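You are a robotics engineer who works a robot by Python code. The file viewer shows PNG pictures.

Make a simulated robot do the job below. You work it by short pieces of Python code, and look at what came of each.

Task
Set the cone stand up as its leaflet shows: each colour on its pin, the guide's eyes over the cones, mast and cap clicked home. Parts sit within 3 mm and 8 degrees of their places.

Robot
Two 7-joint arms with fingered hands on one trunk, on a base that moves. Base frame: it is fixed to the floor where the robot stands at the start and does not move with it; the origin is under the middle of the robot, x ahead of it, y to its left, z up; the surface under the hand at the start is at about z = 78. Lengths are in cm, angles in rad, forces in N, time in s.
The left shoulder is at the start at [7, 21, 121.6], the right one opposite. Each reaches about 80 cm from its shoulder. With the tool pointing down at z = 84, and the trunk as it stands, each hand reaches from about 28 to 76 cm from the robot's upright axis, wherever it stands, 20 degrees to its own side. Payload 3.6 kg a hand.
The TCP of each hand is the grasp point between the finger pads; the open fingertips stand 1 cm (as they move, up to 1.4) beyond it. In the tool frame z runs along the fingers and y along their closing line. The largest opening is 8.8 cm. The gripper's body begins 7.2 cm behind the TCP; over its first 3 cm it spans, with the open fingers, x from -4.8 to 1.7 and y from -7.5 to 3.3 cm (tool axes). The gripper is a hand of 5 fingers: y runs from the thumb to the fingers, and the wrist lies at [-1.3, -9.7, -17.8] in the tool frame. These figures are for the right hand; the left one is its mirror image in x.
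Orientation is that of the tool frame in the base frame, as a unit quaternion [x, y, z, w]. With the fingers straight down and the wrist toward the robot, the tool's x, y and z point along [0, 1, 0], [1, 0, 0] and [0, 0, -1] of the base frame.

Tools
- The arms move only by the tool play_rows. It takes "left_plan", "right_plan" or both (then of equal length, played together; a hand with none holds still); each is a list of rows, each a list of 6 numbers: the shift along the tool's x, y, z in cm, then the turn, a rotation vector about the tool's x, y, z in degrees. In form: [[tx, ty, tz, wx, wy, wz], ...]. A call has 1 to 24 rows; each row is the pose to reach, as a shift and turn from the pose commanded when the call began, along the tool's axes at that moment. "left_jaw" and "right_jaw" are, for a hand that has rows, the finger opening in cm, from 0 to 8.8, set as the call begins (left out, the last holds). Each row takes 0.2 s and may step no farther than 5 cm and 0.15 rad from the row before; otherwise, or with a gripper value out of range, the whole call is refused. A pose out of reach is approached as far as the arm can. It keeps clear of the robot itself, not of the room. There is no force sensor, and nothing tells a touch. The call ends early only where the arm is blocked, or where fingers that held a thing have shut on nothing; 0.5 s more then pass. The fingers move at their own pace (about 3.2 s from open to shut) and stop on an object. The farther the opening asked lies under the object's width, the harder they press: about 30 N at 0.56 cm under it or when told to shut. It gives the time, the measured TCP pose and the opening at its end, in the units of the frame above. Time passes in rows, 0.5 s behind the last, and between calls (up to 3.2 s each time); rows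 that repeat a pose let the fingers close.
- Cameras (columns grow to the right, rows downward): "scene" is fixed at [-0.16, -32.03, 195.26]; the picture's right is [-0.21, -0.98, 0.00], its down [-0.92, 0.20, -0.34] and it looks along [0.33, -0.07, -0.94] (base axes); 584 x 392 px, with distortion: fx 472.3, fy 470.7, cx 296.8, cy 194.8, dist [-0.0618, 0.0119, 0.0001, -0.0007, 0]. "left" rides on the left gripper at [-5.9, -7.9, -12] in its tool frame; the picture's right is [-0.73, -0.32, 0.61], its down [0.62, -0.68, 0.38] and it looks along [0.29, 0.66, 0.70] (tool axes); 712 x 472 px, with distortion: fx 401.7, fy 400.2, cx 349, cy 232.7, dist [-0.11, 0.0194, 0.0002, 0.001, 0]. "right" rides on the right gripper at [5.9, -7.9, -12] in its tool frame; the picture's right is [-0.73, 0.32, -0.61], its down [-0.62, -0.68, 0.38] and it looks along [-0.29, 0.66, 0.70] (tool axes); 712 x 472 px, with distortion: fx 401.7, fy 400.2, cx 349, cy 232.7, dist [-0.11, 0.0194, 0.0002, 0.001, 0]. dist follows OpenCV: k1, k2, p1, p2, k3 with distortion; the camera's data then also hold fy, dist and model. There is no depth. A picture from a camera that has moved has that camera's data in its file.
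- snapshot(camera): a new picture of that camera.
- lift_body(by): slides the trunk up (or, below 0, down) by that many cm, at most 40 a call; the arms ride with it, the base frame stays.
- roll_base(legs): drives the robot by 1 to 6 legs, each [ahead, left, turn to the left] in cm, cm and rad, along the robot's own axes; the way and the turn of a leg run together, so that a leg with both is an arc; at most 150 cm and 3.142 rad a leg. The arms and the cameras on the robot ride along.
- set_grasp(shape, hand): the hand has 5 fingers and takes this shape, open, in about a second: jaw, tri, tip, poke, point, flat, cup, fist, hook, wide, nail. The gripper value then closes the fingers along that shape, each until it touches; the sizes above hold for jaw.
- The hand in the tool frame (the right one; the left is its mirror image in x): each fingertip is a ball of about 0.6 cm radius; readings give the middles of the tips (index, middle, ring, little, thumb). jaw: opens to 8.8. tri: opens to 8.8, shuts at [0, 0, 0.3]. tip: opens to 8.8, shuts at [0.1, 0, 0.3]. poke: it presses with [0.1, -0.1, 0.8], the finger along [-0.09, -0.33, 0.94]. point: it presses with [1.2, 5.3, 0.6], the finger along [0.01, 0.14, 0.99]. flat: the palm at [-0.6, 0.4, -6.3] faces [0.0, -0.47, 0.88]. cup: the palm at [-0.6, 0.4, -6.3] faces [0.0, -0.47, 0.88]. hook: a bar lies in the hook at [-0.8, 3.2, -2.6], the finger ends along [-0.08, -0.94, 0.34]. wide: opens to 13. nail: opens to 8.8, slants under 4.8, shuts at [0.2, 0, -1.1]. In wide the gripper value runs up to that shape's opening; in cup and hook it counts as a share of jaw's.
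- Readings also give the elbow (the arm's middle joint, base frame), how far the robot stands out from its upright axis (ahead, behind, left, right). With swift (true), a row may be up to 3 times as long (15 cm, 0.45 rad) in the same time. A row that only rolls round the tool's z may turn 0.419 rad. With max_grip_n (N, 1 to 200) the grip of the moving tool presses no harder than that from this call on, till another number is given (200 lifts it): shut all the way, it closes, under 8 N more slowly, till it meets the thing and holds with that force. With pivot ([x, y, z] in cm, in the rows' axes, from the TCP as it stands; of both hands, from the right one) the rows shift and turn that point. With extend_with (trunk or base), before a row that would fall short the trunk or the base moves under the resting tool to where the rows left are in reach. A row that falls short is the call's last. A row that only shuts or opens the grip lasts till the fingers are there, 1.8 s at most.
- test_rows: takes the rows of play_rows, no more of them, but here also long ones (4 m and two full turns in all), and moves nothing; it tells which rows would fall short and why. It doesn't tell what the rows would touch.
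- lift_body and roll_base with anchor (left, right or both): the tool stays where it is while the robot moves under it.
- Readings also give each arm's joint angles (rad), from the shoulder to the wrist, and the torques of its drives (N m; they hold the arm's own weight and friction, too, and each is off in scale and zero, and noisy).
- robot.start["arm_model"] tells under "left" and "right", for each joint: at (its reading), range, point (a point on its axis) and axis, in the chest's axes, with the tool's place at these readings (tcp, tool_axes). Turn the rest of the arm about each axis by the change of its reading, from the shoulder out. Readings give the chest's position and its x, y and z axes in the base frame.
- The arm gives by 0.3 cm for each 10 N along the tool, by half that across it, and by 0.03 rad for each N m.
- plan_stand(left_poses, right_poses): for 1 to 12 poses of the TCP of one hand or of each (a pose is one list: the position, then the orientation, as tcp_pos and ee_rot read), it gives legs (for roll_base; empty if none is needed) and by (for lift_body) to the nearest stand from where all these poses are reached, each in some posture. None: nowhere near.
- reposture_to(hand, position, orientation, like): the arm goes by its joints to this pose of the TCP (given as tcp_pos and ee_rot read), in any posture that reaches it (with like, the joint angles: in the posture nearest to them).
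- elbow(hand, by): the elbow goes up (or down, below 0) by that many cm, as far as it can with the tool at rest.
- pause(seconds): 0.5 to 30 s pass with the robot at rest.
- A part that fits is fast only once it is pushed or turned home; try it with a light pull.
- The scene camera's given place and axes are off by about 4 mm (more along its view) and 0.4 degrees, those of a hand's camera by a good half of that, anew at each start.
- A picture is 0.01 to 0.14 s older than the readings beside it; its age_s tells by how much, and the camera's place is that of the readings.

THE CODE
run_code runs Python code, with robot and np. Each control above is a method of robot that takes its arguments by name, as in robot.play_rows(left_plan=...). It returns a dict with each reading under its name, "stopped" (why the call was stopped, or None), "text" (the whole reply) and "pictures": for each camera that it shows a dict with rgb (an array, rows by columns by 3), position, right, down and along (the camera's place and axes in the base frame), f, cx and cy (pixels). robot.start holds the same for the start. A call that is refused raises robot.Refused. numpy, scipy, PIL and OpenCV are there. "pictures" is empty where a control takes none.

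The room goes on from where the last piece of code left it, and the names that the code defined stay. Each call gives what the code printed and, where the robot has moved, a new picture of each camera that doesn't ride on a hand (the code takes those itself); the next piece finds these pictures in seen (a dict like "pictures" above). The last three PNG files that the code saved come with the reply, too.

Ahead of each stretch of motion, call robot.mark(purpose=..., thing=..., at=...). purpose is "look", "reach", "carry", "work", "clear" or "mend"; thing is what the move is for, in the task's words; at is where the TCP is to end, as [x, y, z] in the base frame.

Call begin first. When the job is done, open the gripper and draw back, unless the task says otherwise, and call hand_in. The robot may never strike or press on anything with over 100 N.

Request:
begin()

```text
The code runs in /workdir/runs/start0.
clock: 0.0
left_tcp_pos: [55.46, -3.61, 113.79]
left_ee_rot: [0.707, 0.707, 0.0, -0.002]
left_opening: 8.78
left_shape: jaw
left_fingertips: [[-0.53, 4.93, 0.17], [0.91, 4.96, 0.24], [2.32, 5.01, -0.06], [3.6, 4.78, -1.63], [0.01, -4.99, 0.04]]
left_joint angles: [1.902, 0.237, -1.667, 1.585, 1.258, -1.41, 1.389]
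left_joint torques: [14.08, 2.1, 3.98, -0.48, -0.53, 0.06, 0.37]
left_elbow: [35.94, 25.31, 131.13]
right_tcp_pos: [31.53, -47.49, 112.43]
right_ee_rot: [0.707, 0.707, 0.001, -0.002]
right_opening: 8.78
right_shape: jaw
right_fingertips: [[0.51, 4.92, 0.24], [-0.87, 4.99, 0.31], [-2.32, 4.98, 0.01], [-3.64, 4.79, -1.67], [-0.06, -5.05, 0.15]]
right_joint angles: [-1.134, 1.065, 1.632, 2.204, 1.58, -1.412, 0.129]
right_joint torques: [0.75, 5.34, 4.79, -0.44, -0.02, 0.6, -0.08]
right_elbow: [-4.22, -49.13, 116.47]
trunk travel left (down, up): [-75.2, 18.8]
robot x, y, heading: [0.05, 0.09, 0.001]
stands out: [61.9, 26.7, 31.2, 55.8]
chest position: [0.13, -0.22, 121.61]
chest axes: [[1.0, 0.0, -0.0019], [0.0, 1.0, 0.0017], [0.0019, -0.0017, 1.0]]
at 0 s; pictures: scene
```

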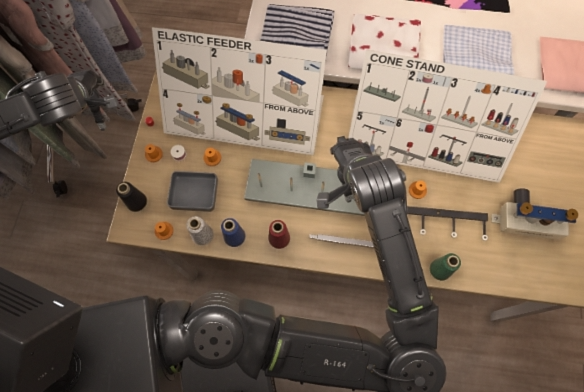

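```python
from PIL import Image
import cv2
print(robot.start.keys())
print(robot.start["arm_model"])
P={}
for c in ["scene","left","right"]:
    r=robot.snapshot(camera=c)
    p=r["pictures"][c]; P[c]=p
    print(c,{k:v for k,v in p.items() if k!="rgb"})
    im=Image.fromarray(p["rgb"])
    im=im.resize((im.width*2,im.height*2),Image.LANCZOS)
    im.save(f"{c}.png")
```

```text
dict_keys(['stopped', 'text', 'clock', 'left_tcp_pos', 'left_ee_rot', 'left_opening', 'left_shape', 'left_fingertips', 'left_joint angles', 'left_joint torques', 'left_elbow', 'right_tcp_pos', 'right_ee_rot', 'right_opening', 'right_shape', 'right_fingertips', 'right_joint angles', 'right_joint torques', 'right_elbow', 'trunk travel left (down, up)', 'robot x, y, heading', 'stands out', 'chest position', 'chest axes', 'pictures', 'arm_model'])
{'left': {'at': [1.90206, 0.23736, -1.66644, 1.58528, 1.25838, -1.4111, 1.38876], 'range': [[-1.15192, 2.96706], [-0.40143, 2.56563], [-2.56563, 2.56563], [0.03491, 2.51327], [-2.86234, 2.86234], [-1.41372, 1.41372], [-3.00197, 3.00197]], 'point': [[6.77, 14.44, 0.0], [6.77, 21.23, -0.01], [15.23, 23.4, 2.91], [35.68, 25.64, 9.7], [40.6, 17.24, 10.47], [45.33, -1.98, 10.13], [48.65, -1.99, 5.75]], 'axis': [[0.0, -1.0, 0.0017], [-0.3271, 0.0016, 0.945], [-0.9185, -0.2357, -0.3175], [0.3044, 0.0913, -0.9482], [-0.2392, 0.9708, 0.0167], [-0.7839, -0.1829, -0.5934], [-0.6037, 0.0013, 0.7972]], 'slides': [False, False, False, False, False, False, False], 'tcp': [55.07, -3.27, -7.62], 'tool_axes': [[-0.0007, 1.0, -0.0022], [1.0, 0.0007, 0.0024], [0.0024, -0.0022, -1.0]]}, 'right': {'at': [-1.13394, 1.06483, 1.63223, 2.20348, 1.5797, -1.41232, 0.12881], 'range': [[-1.15192, 2.96706], [-0.40143, 2.56563], [-2.56563, 2.56563], [0.03491, 2.51327], [-2.86234, 2.86234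], [-1.41372, 1.41372], [-3.00197, 3.00197]], 'point': [[6.77, -14.03, 0.05], [6.77, -20.83, 0.06], [2.73, -28.88, -1.82], [-4.46, -49.08, -4.97], [3.98, -50.77, -0.37], [21.33, -48.24, 8.84], [24.65, -48.25, 4.46]], 'axis': [[0.0, -1.0, 0.0017], [-0.4248, 0.0015, 0.9053], [-0.4388, -0.875, -0.2044], [-0.4726, 0.0312, 0.8807], [0.8758, 0.1278, 0.4654], [0.1023, -0.9915, 0.0799], [0.604, -0.0019, -0.797]], 'slides': [False, False, False, False, False, False, False], 'tcp': [31.06, -47.02, -8.92], 'tool_axes': [[0.0001, 1.0, -0.0023], [1.0, -0.0001, 0.0028], [0.0028, -0.0023, -1.0]]}}
scene {'position': array([-1.6000e-01, -3.2030e+01,  1.9526e+02]), 'right': array([-0.2072, -0.9783,  0.    ]), 'down': array([-0.9215,  0.1952, -0.3357]), 'along': array([ 0.3284, -0.0696, -0.942 ]), 'f': 472.3, 'cx': 296.8, 'cy': 194.8, 'fy': 470.7, 'dist': array([-0.0618,  0.0119,  0.0001, -0.0007,  0.    ]), 'model': 'radial', 'age_s': 0.046}
left {'position': array([ 47.52,  -9.59, 125.78]), 'right': array([-0.3228, -0.7254, -0.608 ]), 'down': array([-0.6825,  0.6234, -0.3815]), 'along': array([ 0.6557,  0.2918, -0.6963]), 'f': 401.7, 'cx': 349.0, 'cy': 232.7, 'fy': 400.2, 'dist': array([-0.11  ,  0.0194,  0.0002,  0.001 ,  0.    ]), 'model': 'radial', 'age_s': 0.027}
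right {'position': array([ 23.71, -41.41, 124.51]), 'right': array([ 0.3241, -0.7263,  0.6061]), 'down': array([-0.6815, -0.6236, -0.3829]), 'along': array([ 0.6562, -0.2889, -0.6971]), 'f': 401.7, 'cx': 349.0, 'cy': 232.7, 'fy': 400.2, 'dist': array([-0.11  ,  0.0194,  0.0002,  0.001 ,  0.    ]), 'model': 'radial', 'age_s': 0.03}
at 0 s; pictures: scene.png, left.png, right.png
```

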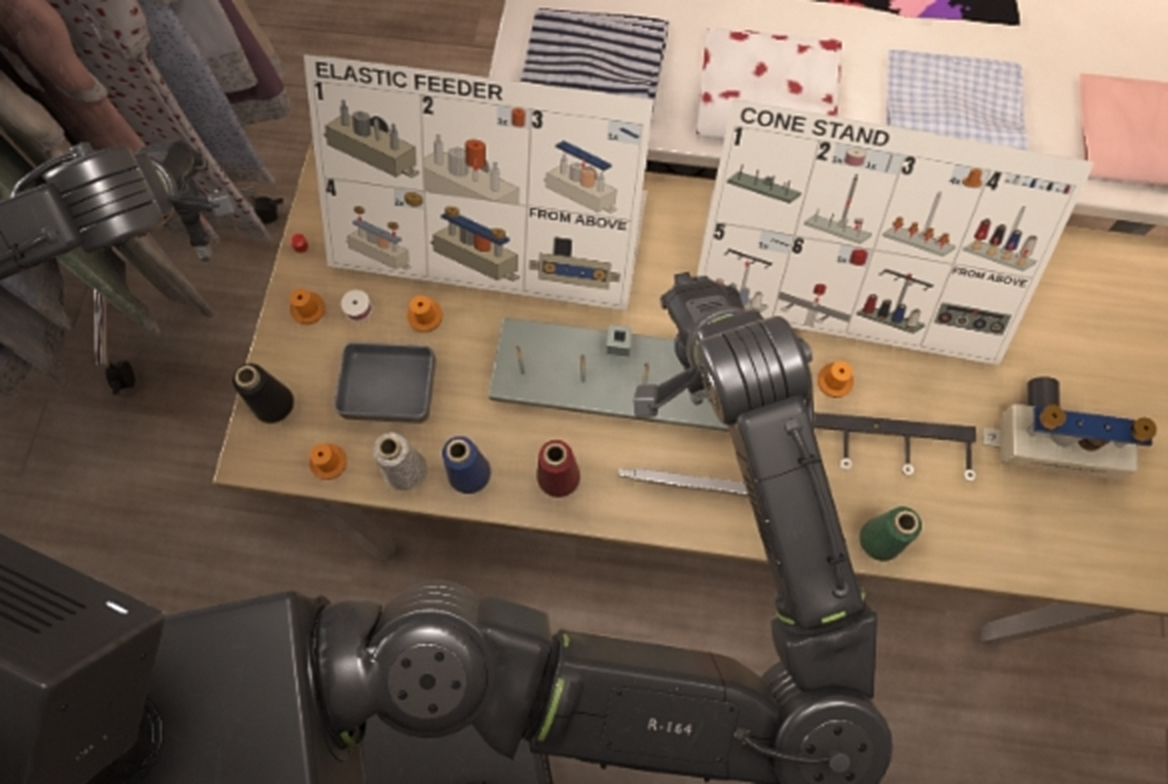

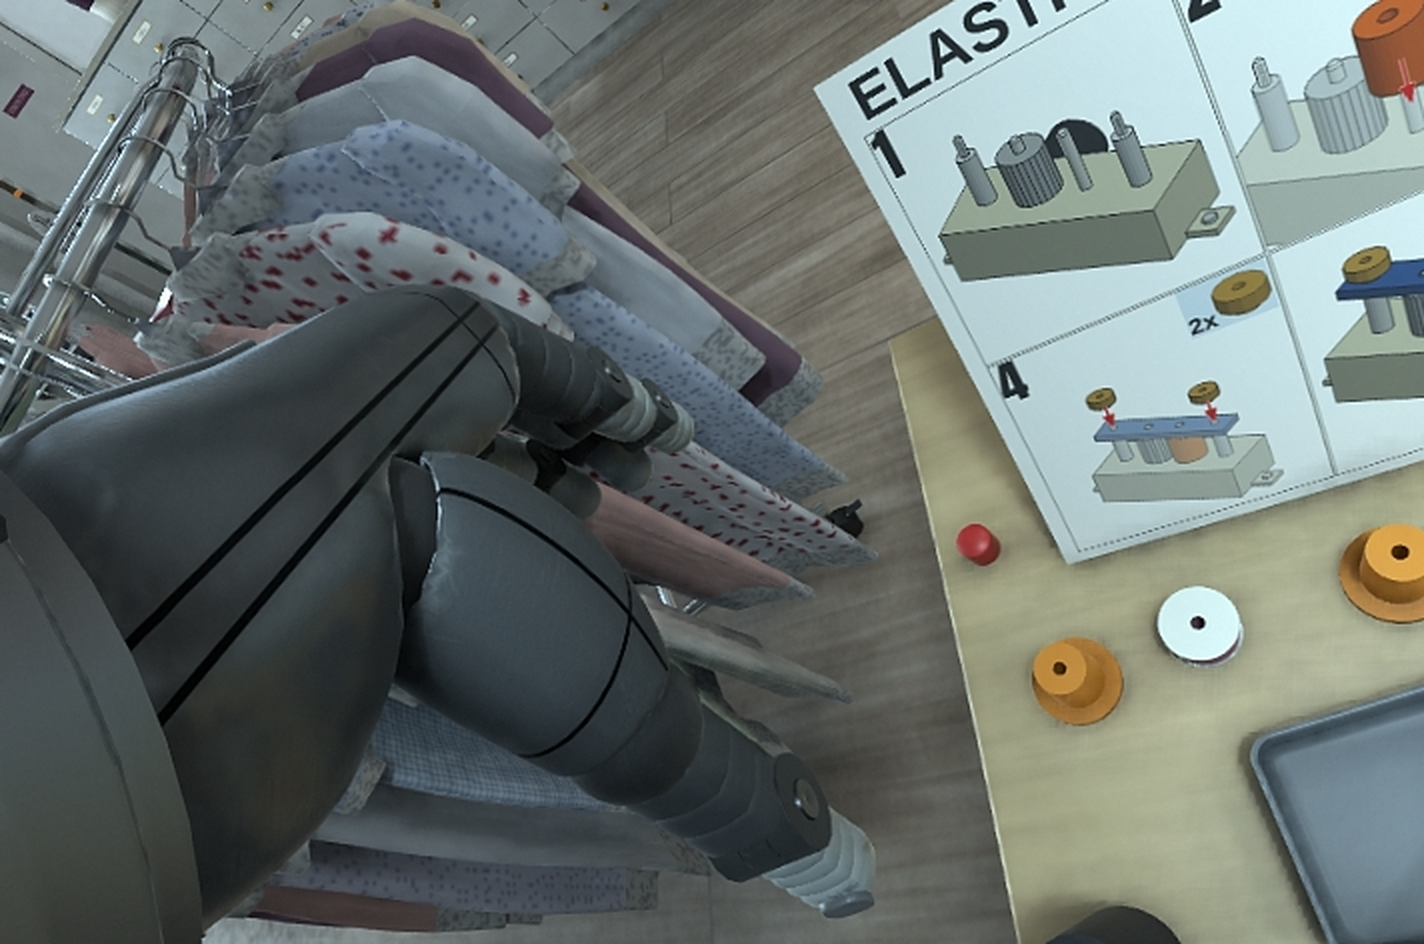

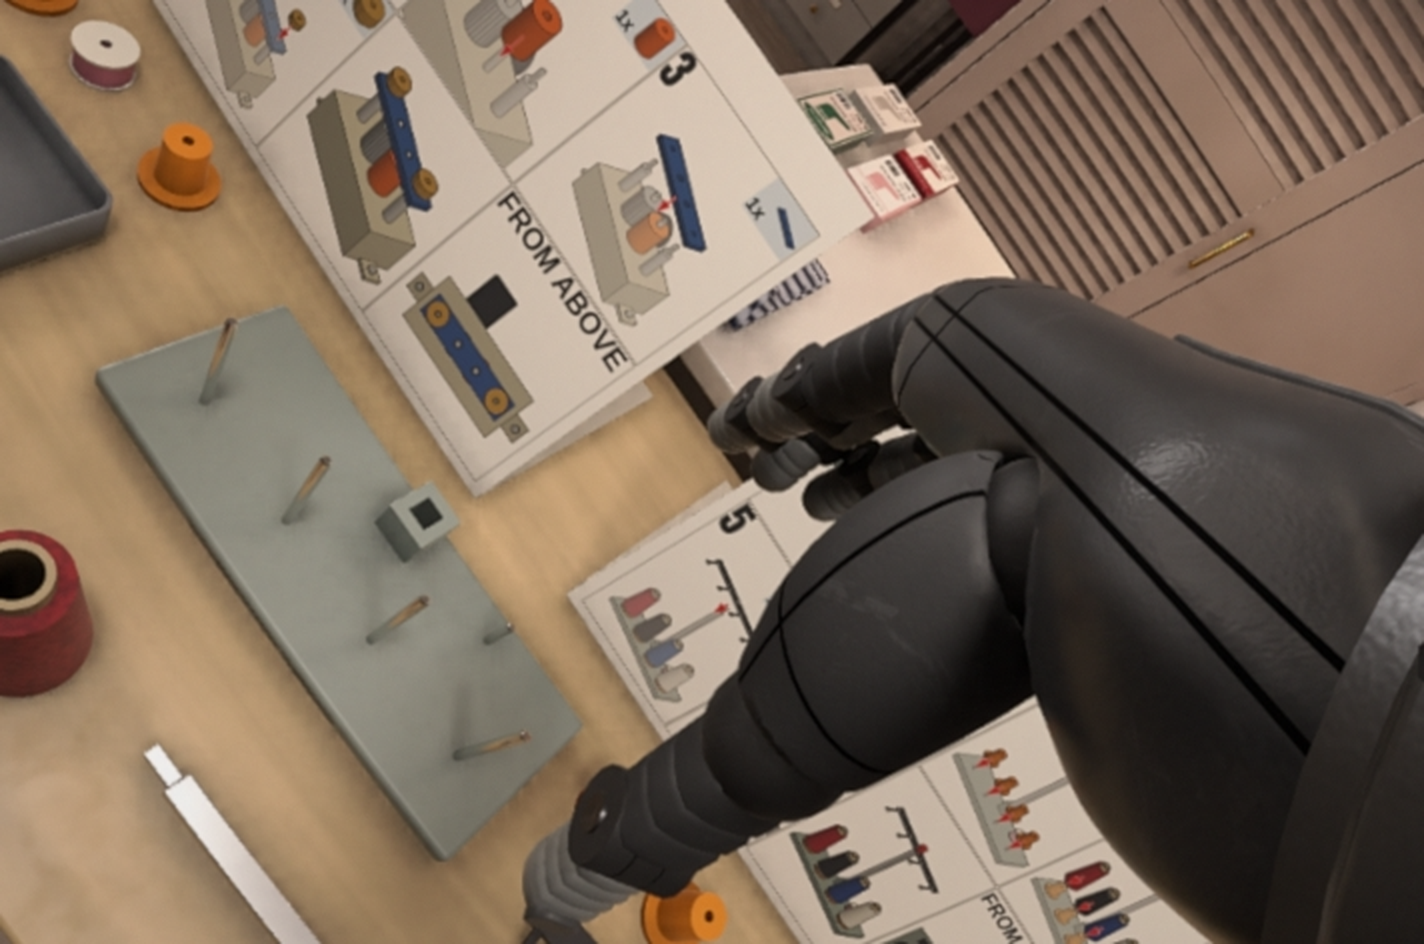

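```python
from scipy.spatial.transform import Rotation as R, Slerp
def K(p): return np.array([[p['f'],0,p['cx']],[0,p.get('fy',p['f']),p['cy']],[0,0,1.]])
def Rc(p): return np.stack([p['right'],p['down'],p['along']],1)
def ray(p,uv):
    n=cv2.undistortPointsIter(np.array([[uv]],float),K(p),np.array(p['dist'],float),None,None,(3,100,1e-9))[0,0]
    d=Rc(p)@np.array([n[0],n[1],1.]); return np.array(p['position'],float),d/np.linalg.norm(d)
def onz(p,uv,z):
    o,d=ray(p,uv); return o+d*(z-o[2])/d[2]
def proj(p,X):
    X=np.atleast_2d(X).astype(float); Xc=(X-p['position'])@Rc(p)
    uv,_=cv2.projectPoints(Xc,np.zeros(3),np.zeros(3),K(p),np.array(p['dist'],float)); return uv[:,0].squeeze()
def tri(*obs):
    A=np.zeros((3,3));b=np.zeros(3);rs=[]
    for p,uv in obs:
        o,d=ray(p,uv);M=np.eye(3)-np.outer(d,d);A+=M;b+=M@o;rs.append((o,M))
    X=np.linalg.solve(A,b); return X,[round(float(np.linalg.norm(M@(X-o))),2) for o,M in rs]
def crop(p,box,s,name,grid=0,pts=None):
    rgb=p['rgb'] if isinstance(p,dict) else p
    x0,y0,x1,y1=box
    im=Image.fromarray(np.clip(rgb,0,255).astype(np.uint8)).crop(box).resize(((x1-x0)*s,(y1-y0)*s),Image.BICUBIC)
    a=np.array(im)
    if grid:
        for x in range((x0//grid+1)*grid,x1,grid):
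            X=int((x-x0+.5)*s); cv2.line(a,(X,0),(X,8),(0,255,255),1); cv2.putText(a,str(x),(X-12,20),0,0.4,(0,255,255),1)
            for y in range((y0//grid+1)*grid,y1,grid):
                cv2.circle(a,(X,int((y-y0+.5)*s)),1,(0,255,255),-1)
        for y in range((y0//grid+1)*grid,y1,grid):
            Y=int((y-y0+.5)*s); cv2.line(a,(0,Y),(8,Y),(0,255,255),1); cv2.putText(a,str(y),(10,Y+4),0,0.4,(0,255,255),1)
    if pts is not None:
        for u,v in np.atleast_2d(pts):
            cv2.circle(a,(int((u-x0+.5)*s),int((v-y0+.5)*s)),2,(0,255,0),-1)
    Image.fromarray(a).save(name)
    return a
def snap(c,n=1):
    ps=[robot.snapshot(camera=c)["pictures"][c] for _ in range(n)]
    p=dict(ps[-1]); p['rgb']=np.mean([q['rgb'].astype(float) for q in ps],0).round().astype(np.uint8); return p
S0=snap('scene',8); L0=snap('left',4); R0=snap('right',4)
crop(S0,(340,40,560,190),6,'a.png')
crop(S0,(100,100,330,270),6,'b.png',20)
crop(S0,(360,160,584,300),6,'c.png',20)
```

```text
at 0 s; pictures: a.png, b.png, c.png
```

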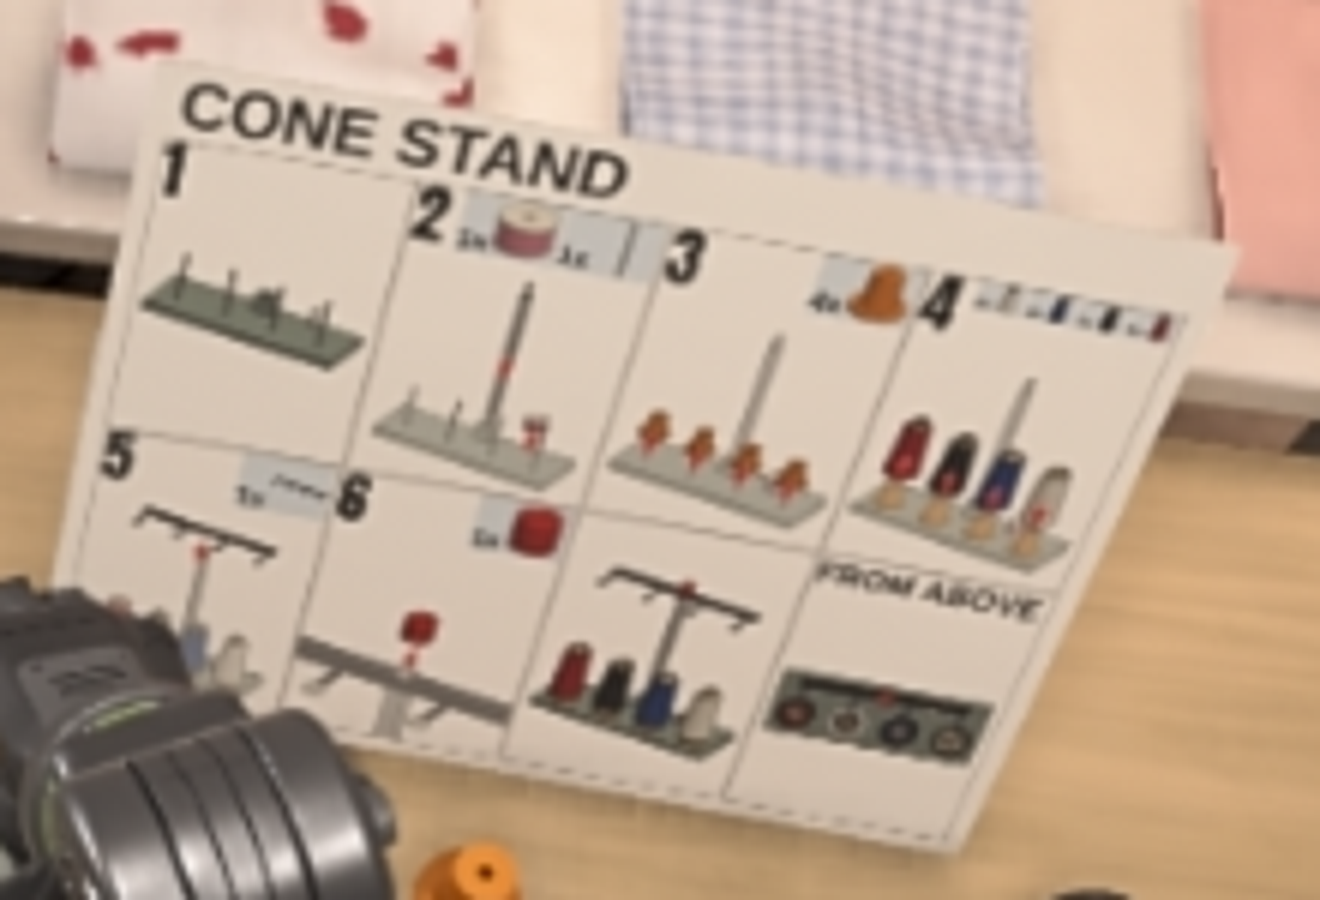

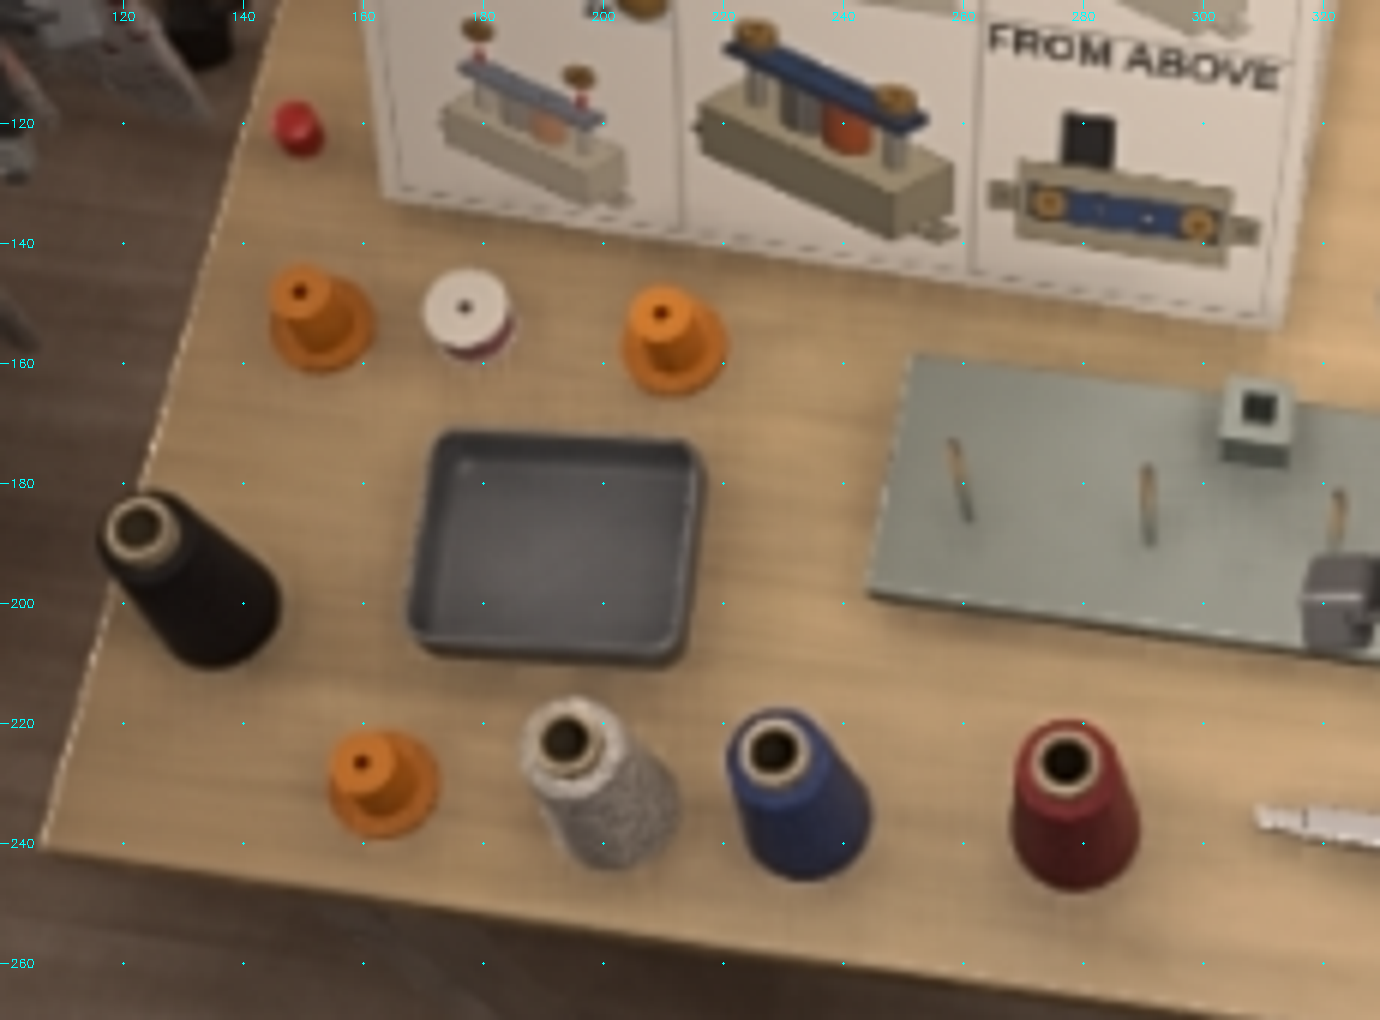

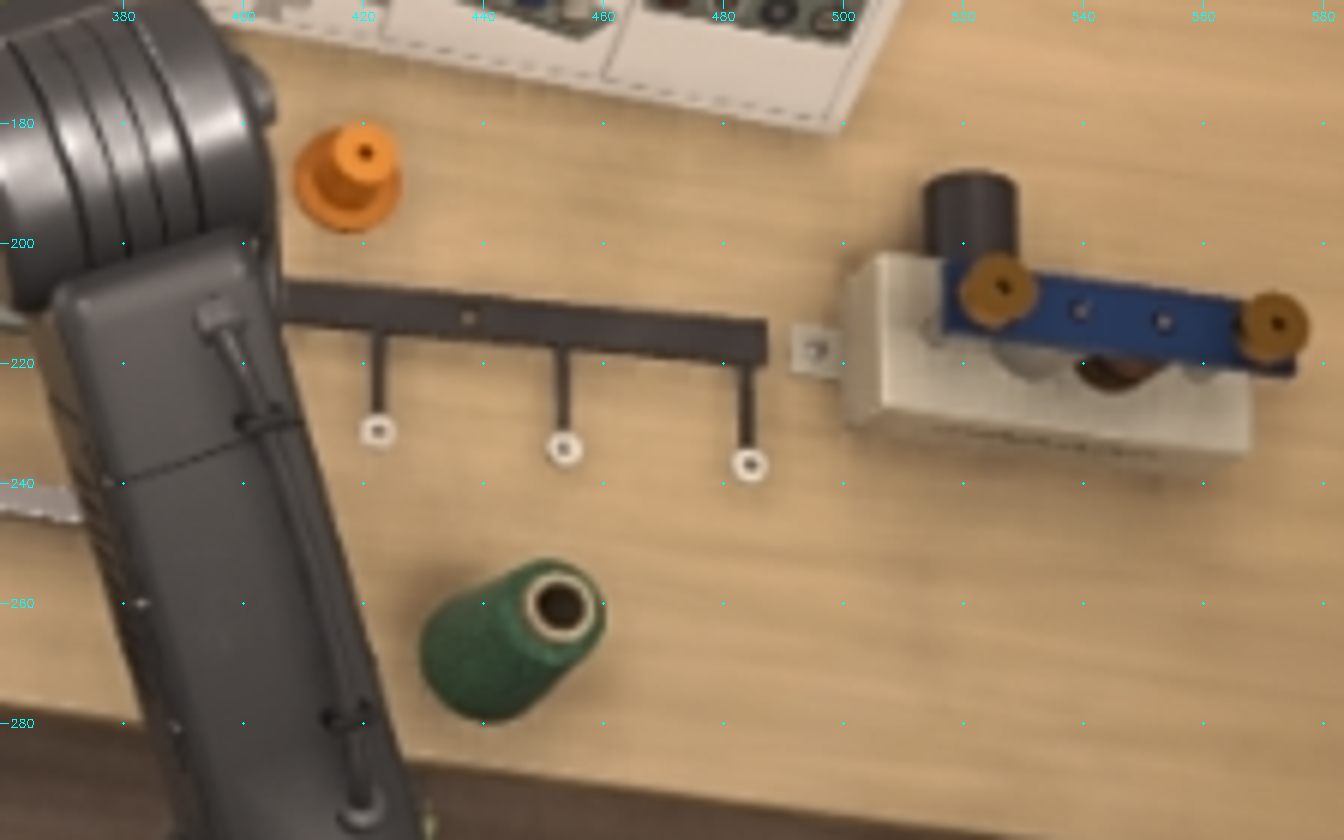

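```python
crop(R0,(0,130,320,472),4,'a.png',20)
crop(L0,(440,240,712,472),5,'b.png',20)
crop(R0,(0,0,160,130),8,'c.png',20)
```

```text
at 0 s; pictures: a.png, b.png, c.png
```

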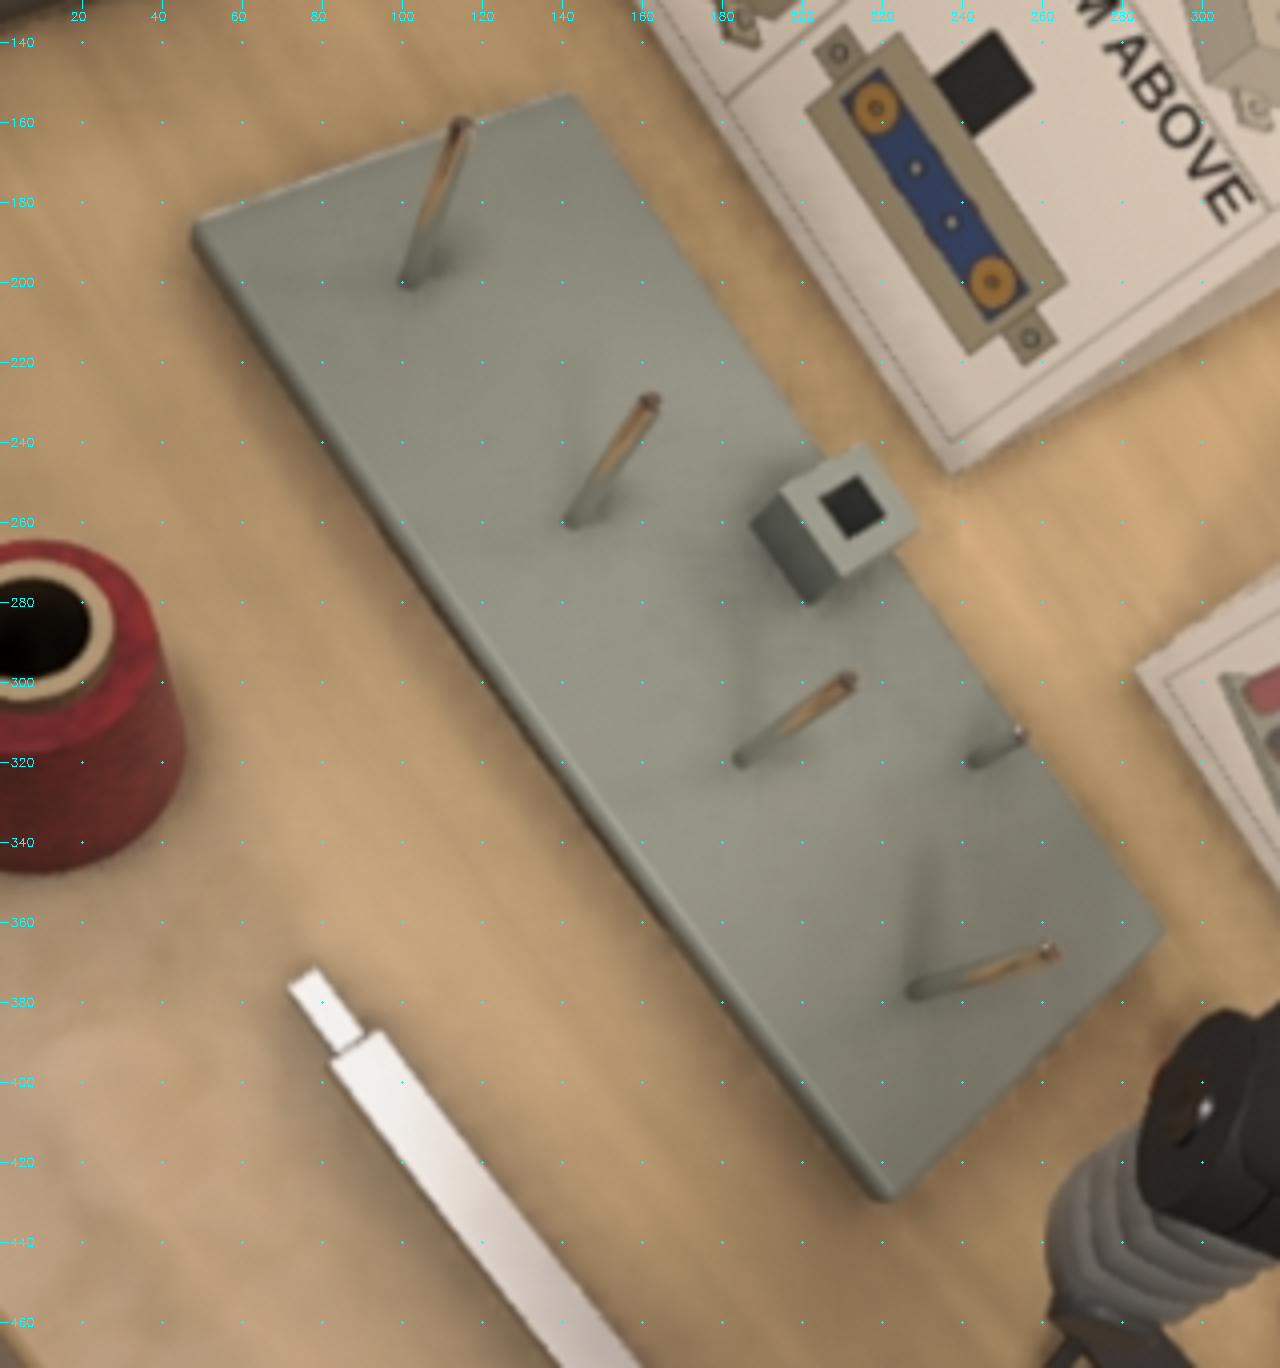

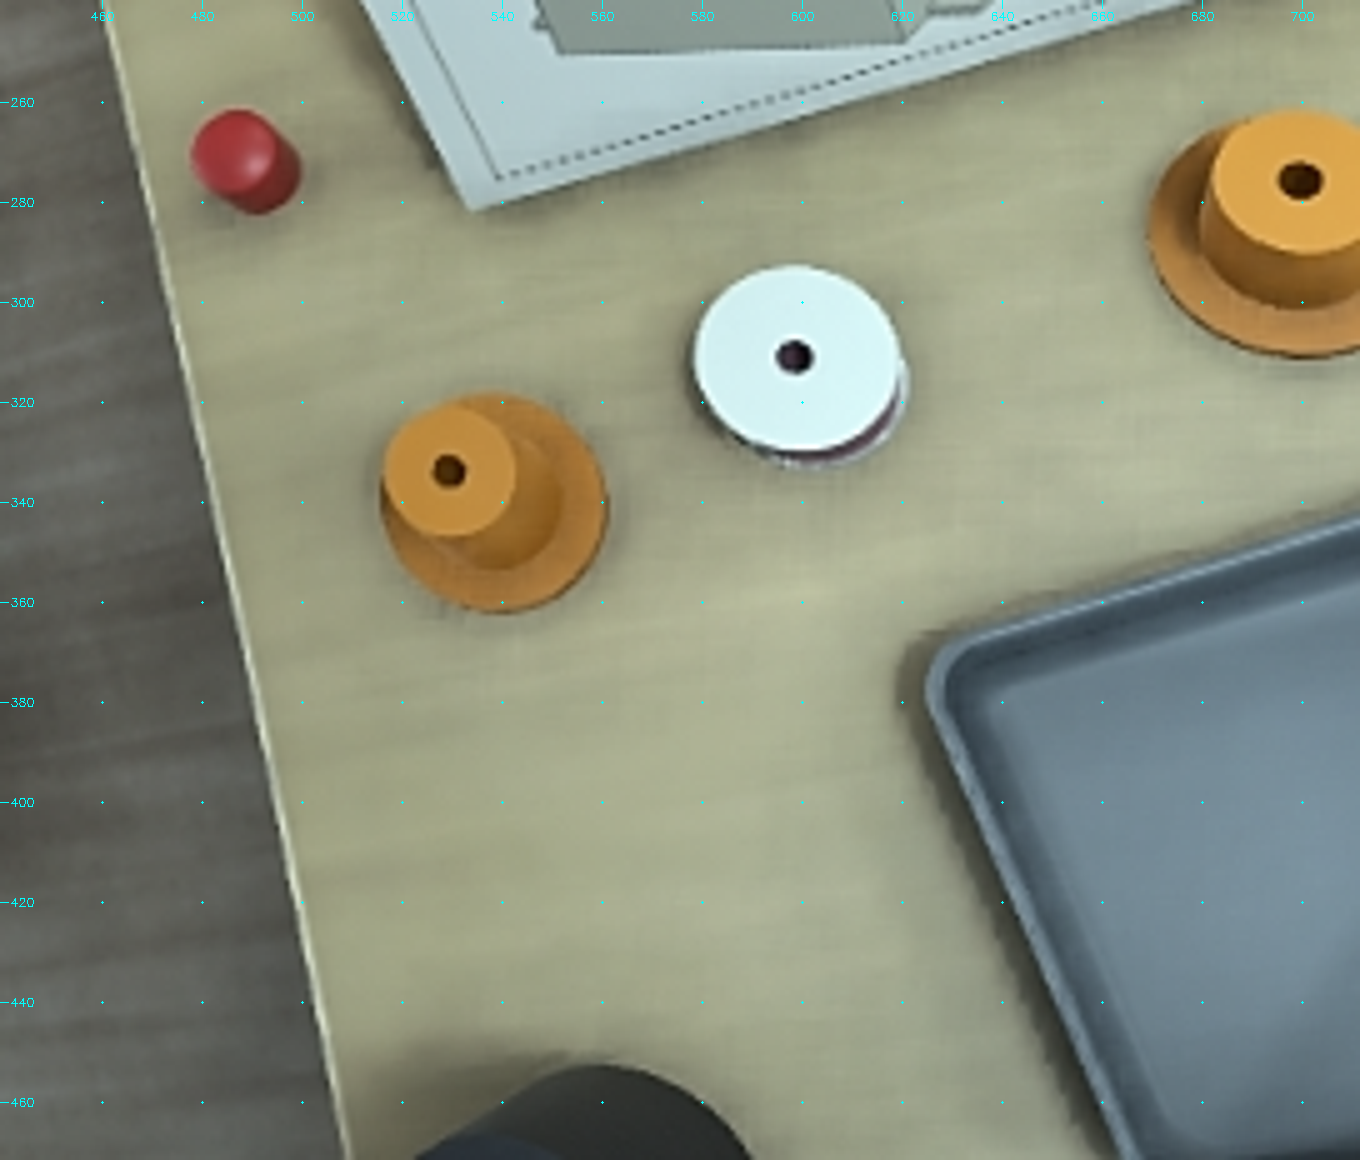

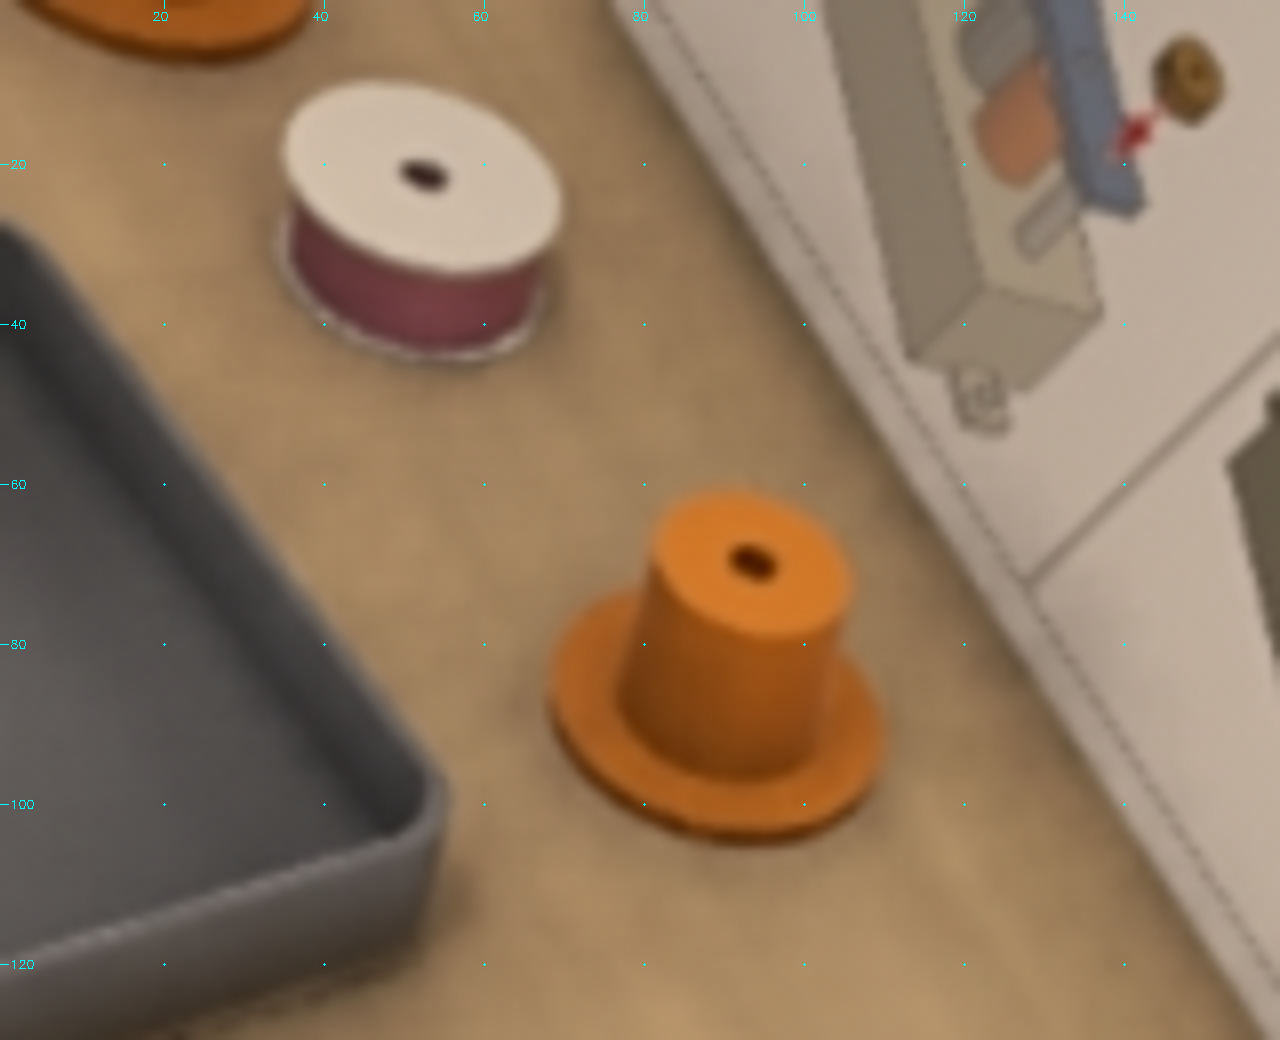

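```python
np.set_printoptions(precision=2,suppress=True,linewidth=150)
def cv_(box,s): return lambda X,Y:(box[0]+X/s-.5,box[1]+Y/s-.5)
sb=cv_((100,100),6); sc=cv_((360,160),6); ra=cv_((0,130),4); lb=cv_((440,240),5); rc=cv_((0,0),8)
F={
'bob':[(S0,sb(465,307)),(L0,lb(794,357)),(R0,rc(424,175))],
'seatB':[(S0,sb(661,313)),(L0,lb(1301,180)),(R0,rc(753,563))],
'seatA':[(S0,sb(300,292)),(L0,lb(449,471))],
'cap':[(S0,sb(294,124)),(L0,lb(234,153))],
'leafc':[(S0,sb(384,198)),(L0,lb(472,210))],
'leafc2':[(S0,sb(1281,328)),(R0,ra(951,474))],
'sock':[(S0,sb(1259,408)),(R0,ra(853,508))],
'p1t':[(S0,sb(953,442)),(R0,ra(461,125))],
'p2t':[(S0,sb(1148,467)),(R0,ra(650,401))],
'p3t':[(S0,sb(1340,492)),(R0,ra(847,680))],
'p1b':[(S0,sb(968,518)),(R0,ra(408,283))],
'p2b':[(S0,sb(1150,542)),(R0,ra(573,521))],
'cornFL':[(S0,sb(868,590)),(R0,ra(194,222))],
'cornBL':[(S0,sb(912,353)),(R0,ra(571,91))],
'red':[(S0,sb(1066,761)),(R0,ra(31,628))],
'masttip':[(S0,sb(1256,816)),(R0,ra(302,977))],
}
for k,v in F.items(): print(k,*tri(*v))
for k,uv,z in [('seatC',sb(361,762),82),('seatD',sc(366,152),82),('black',sb(140,528),88),('blackb',sb(217,605),78),('white',sb(565,740),88),('whiteb',sb(614,807),78),('blue',sb(774,750),88),('blueb',sb(807,817),78),('redb',sb(1075,827),78),('green',sc(560,605),88),('ghole',sc(469,318),79),('gend',sc(767,343),79),('e2',sc(378,431),79),('e3',sc(564,449),79),('e4',sc(750,465),79),('tablecorner',sb(42,848),78),('tableedge',sb(1240,1018),78),('tableedge',sc(1050,838),78),('tableleft',sb(280,0),78)]:
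    print(k,onz(S0,uv,z))
for k,uv,z in [('p1',ra(408,283),79),('p2',ra(573,521),79),('p3',ra(740,760),79),('p4',ra(915,992),79),('ps',ra(974,762),79),('c',ra(194,222),79),('c',ra(571,91),79),('c',ra(1165,932),79),('c',ra(890,1200),79)]:
    print(k,onz(R0,uv,z))
```

```text
bob [ 59.01 -11.63  80.96] [0.4, 0.25, 0.18]
seatB [ 56.15 -20.31  82.44] [0.41, 0.22, 0.21]
seatA [61.54 -4.44 79.85] [0.1, 0.1]
cap [72.38 -4.26 76.5 ] [0.22, 0.22]
leafc [67.14 -8.17 77.09] [0.18, 0.18]
leafc2 [ 49.2  -46.69  82.82] [0.13, 0.13]
sock [ 43.81 -44.49  87.47] [0.03, 0.03]
p1t [ 43.99 -31.95  89.96] [0.1, 0.1]
p2t [ 40.65 -39.27  91.51] [0.06, 0.06]
p3t [ 37.06 -45.93  94.09] [0.1, 0.1]
p1b [ 43.87 -31.96  81.92] [0.21, 0.21]
p2b [ 40.57 -39.26  83.65] [0.23, 0.23]
cornFL [ 41.81 -27.16  81.33] [0.26, 0.26]
cornBL [ 51.89 -30.98  81.92] [0.13, 0.13]
red [ 30.24 -33.68  89.58] [0.25, 0.25]
masttip [ 29.55 -41.31  77.19] [0.2, 0.2]
seatC [38.17 -5.14 82.  ]
seatD [ 35.4  -72.16  82.  ]
black [47.9   1.22 88.  ]
blackb [48.02  1.27 78.  ]
white [ 35.38 -14.61  88.  ]
whiteb [ 35.29 -14.64  78.  ]
blue [ 33.27 -22.63  88.  ]
blueb [ 33.15 -22.66  78.  ]
redb [ 30.36 -33.76  78.  ]
green [ 13.94 -71.96  88.  ]
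ghole [ 28.02 -75.36  79.  ]
gend [ 24.19 -87.8   79.  ]
e2 [ 23.99 -69.99  79.  ]
e3 [ 21.54 -77.59  79.  ]
e4 [ 19.17 -85.24  79.  ]
tablecorner [38.52  9.78 78.  ]
tableedge [ 20.87 -38.88  78.  ]
tableedge [  1.43 -92.81  78.  ]
tableleft [78.13 -4.5  78.  ]
p1 [ 45.48 -31.38  79.  ]
p2 [ 42.74 -39.12  79.  ]
p3 [ 39.89 -46.78  79.  ]
p4 [ 37.16 -54.55  79.  ]
ps [ 43.9  -52.62  79.  ]
c [ 43.08 -26.42  79.  ]
c [ 53.95 -30.34  79.  ]
c [ 42.88 -60.72  79.  ]
c [ 32.08 -56.77  79.  ]
at 0 s; pictures: none, as the robot has not moved
```

```python
from scipy.interpolate import PchipInterpolator, CubicSpline
from scipy.optimize import least_squares
R_down=R.from_matrix(np.array([[0,1,0],[1,0,0],[0,0,-1.]]).T)
def ori(yaw,pitch=0,roll=0):
    # yaw about base z (deg); pitch: fingers lean forward (about tool x); roll about tool y
    return R.from_euler('z',yaw,degrees=True)*R_down*R.from_euler('x',-pitch,degrees=True)*R.from_euler('y',roll,degrees=True)
print(ori(0,30).as_matrix()[:,2], ori(0,0,90).as_matrix())
last=robot.start
CMD={h:(np.array(last[h+'_tcp_pos'],float),R_down) for h in('left','right')}
def meas(h='right'): return np.array(last[h+'_tcp_pos'],float),R.from_quat(last[h+'_ee_rot'])
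def rows_of(h,poses):
    p0,r0=CMD[h]
    return [list(map(float,np.r_[r0.inv().apply(np.array(p)-p0),(r0.inv()*r).as_rotvec(degrees=True)])) for p,r in poses]
def path(h,wps,step=3.5,astep=0.11,blend=3.0,n=None,nmin=2):
    p0,r0=CMD[h]; Ps=[p0]+[np.array(w[0],float) for w in wps]; Rs=[r0]+[w[1] for w in wps]
    sc_=[1]+[(w[2] if len(w)>2 else 1) for w in wps]
    d=[max(np.linalg.norm(Ps[i+1]-Ps[i])/step,(Rs[i].inv()*Rs[i+1]).magnitude()/astep,1e-3)/sc_[i+1] for i in range(len(wps))]
    t=np.r_[0,np.cumsum(d)]; T=t[-1]
    if n is None: n=max(nmin,int(np.ceil(T+1.5)))
    a=min(0.5,1.5/n); s=np.arange(1,n+1)/n; vm=1/(1-a)
    e=np.where(s<a,vm*s*s/(2*a),np.where(s>1-a,1-vm*(1-s)**2/(2*a),vm*(s-a/2)))*T
    sl=Slerp(t,R.concatenate(Rs)); Ps=np.array(Ps); out=[]
    for x in e:
        w=min(blend/step,x,T-x); w=max(w,0); xs=np.clip(x+np.linspace(-w,w,9),0,T)
        out.append((np.array([np.interp(xs,t,Ps[:,k]).mean() for k in range(3)]),sl(xs).mean()))
    return out
LOG=[]
def report(h='right'):
    p,r=meas(h); c,rc_=CMD[h]
    print(h,'t',last['clock'],'stop',last['stopped'],'tcp',p,'meas-cmd',p-c,'rot err(base,deg)',(r*rc_.inv()).as_rotvec(degrees=True),'open',last[h+'_opening'])
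    print('   q',last[h+'_joint angles'],'tau',last[h+'_joint torques'],'elbow',last[h+'_elbow'],'chest',last['chest position'])
def play(right=None,left=None,**kw):
    global last
    a={}
    if right is not None: a['right_plan']=rows_of('right',right)
    if left is not None: a['left_plan']=rows_of('left',left)
    last=robot.play_rows(**a,**kw); 
    for h,x in(('right',right),('left',left)):
        if x is not None: CMD[h]=x[-1]; report(h)
    if last['stopped']: print(last['text'])
    LOG.append((dict(CMD),{k:v for k,v in last.items() if k!='pictures'}))
    return last
def test(h,poses):
    r=robot.test_rows(**{h+'_plan':rows_of(h,poses)}); print(r['text'])
U=np.array([-0.336,-0.942,0]);V=np.array([0.942,-0.336,0]);TY=-19.6
test('left',[((38,24,112),ori(-80,30))])
test('right',[((45,-30,100),ori(-10)),((59,-11.6,90),ori(0)),((59,-11.6,79.5),ori(0)),((59,-11.6,92),ori(0)),((43.9,-52.6,92),ori(-20)),((43.9,-52.6,80.5),ori(-20))])
test('right',[((71.5,-4.3,90),ori(10)),((71.5,-4.3,79.3),ori(10))])
test('right',[((42.7,-39.1,95),ori(-85)),((42.7,-39.1,82),ori(-85))])
test('right',[((26,-50,79),ori(-20)),((30,-50,100),ori(-20,0,45)),((46.5,-44.9,100),ori(-20,0,90)),((46.5,-44.9,92),ori(-20,0,90))])
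test('right',[((35.4,-72.2,81),ori(-30)),((28,-75.4,79),ori(-20)),((46.5,-44.9,104),ori(-20))])
print(tri((S0,(152.5,27.5)),(L0,(407,45))))
```

```text
[ 0.5   0.   -0.87] [[ 0.  1.  0.]
 [ 0.  0.  1.]
 [ 1.  0. -0.]]
every row is in reach
left fingertips at the last pose, as now bent (base frame): [[38.2, 19.7, 114.3], [39.6, 19.8, 114.3], [40.9, 20.2, 114.5], [42.0, 21.4, 115.8], [37.1, 28.3, 109.4]]
right hand would fall short: row 2, 3, 4, 5, 6 (row 2: joint 1, 2 at its end (1 is at the shoulder); short by 8.0 cm and 0.052 rad; another posture of the arm reaches the last pose; with extend_with the robot looks for a place from which the rows are in reach)
right fingertips at the last pose, as now bent (base frame): [[48.5, -53.6, 80.3], [48.1, -54.9, 80.2], [47.6, -56.3, 80.5], [47.0, -57.4, 82.1], [39.0, -50.7, 80.4]]
right hand would fall short: row 1, 2 (row 1: joint 1, 2 at its end (1 is at the shoulder); short by 18.5 cm and 0.052 rad; the last pose is in reach with the trunk moved by -5.0 cm; with extend_with the robot looks for a place from which the rows are in reach)
right fingertips at the last pose, as now bent (base frame): [[76.1, -2.7, 79.1], [76.4, -4.1, 79.0], [76.7, -5.5, 79.3], [76.7, -6.8, 80.9], [66.4, -5.0, 79.2]]
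right hand would fall short: row 1, 2 (row 1: joint 1, 6 at its end (1 is at the shoulder); short by 14.0 cm and 0.942 rad; another posture of the arm reaches the last pose; with extend_with the robot looks for a place from which the rows are in reach)
right fingertips at the last pose, as now bent (base frame): [[43.5, -43.7, 81.8], [42.1, -43.9, 81.7], [40.7, -44.1, 82.0], [39.4, -44.0, 83.6], [42.1, -33.9, 81.9]]
every row is in reach
right fingertips at the last pose, as now bent (base frame): [[51.0, -46.2, 92.5], [51.1, -46.1, 91.1], [51.0, -46.4, 89.7], [50.3, -47.8, 88.4], [41.7, -42.9, 92.0]]
every row is in reach
right fingertips at the last pose, as now bent (base frame): [[51.1, -45.9, 103.8], [50.7, -47.2, 103.7], [50.2, -48.6, 104.0], [49.6, -49.7, 105.6], [41.6, -43.0, 103.9]]
(array([ 80.01, -13.83, 104.66]), [0.28, 0.28])
at 0 s; pictures: scene
```

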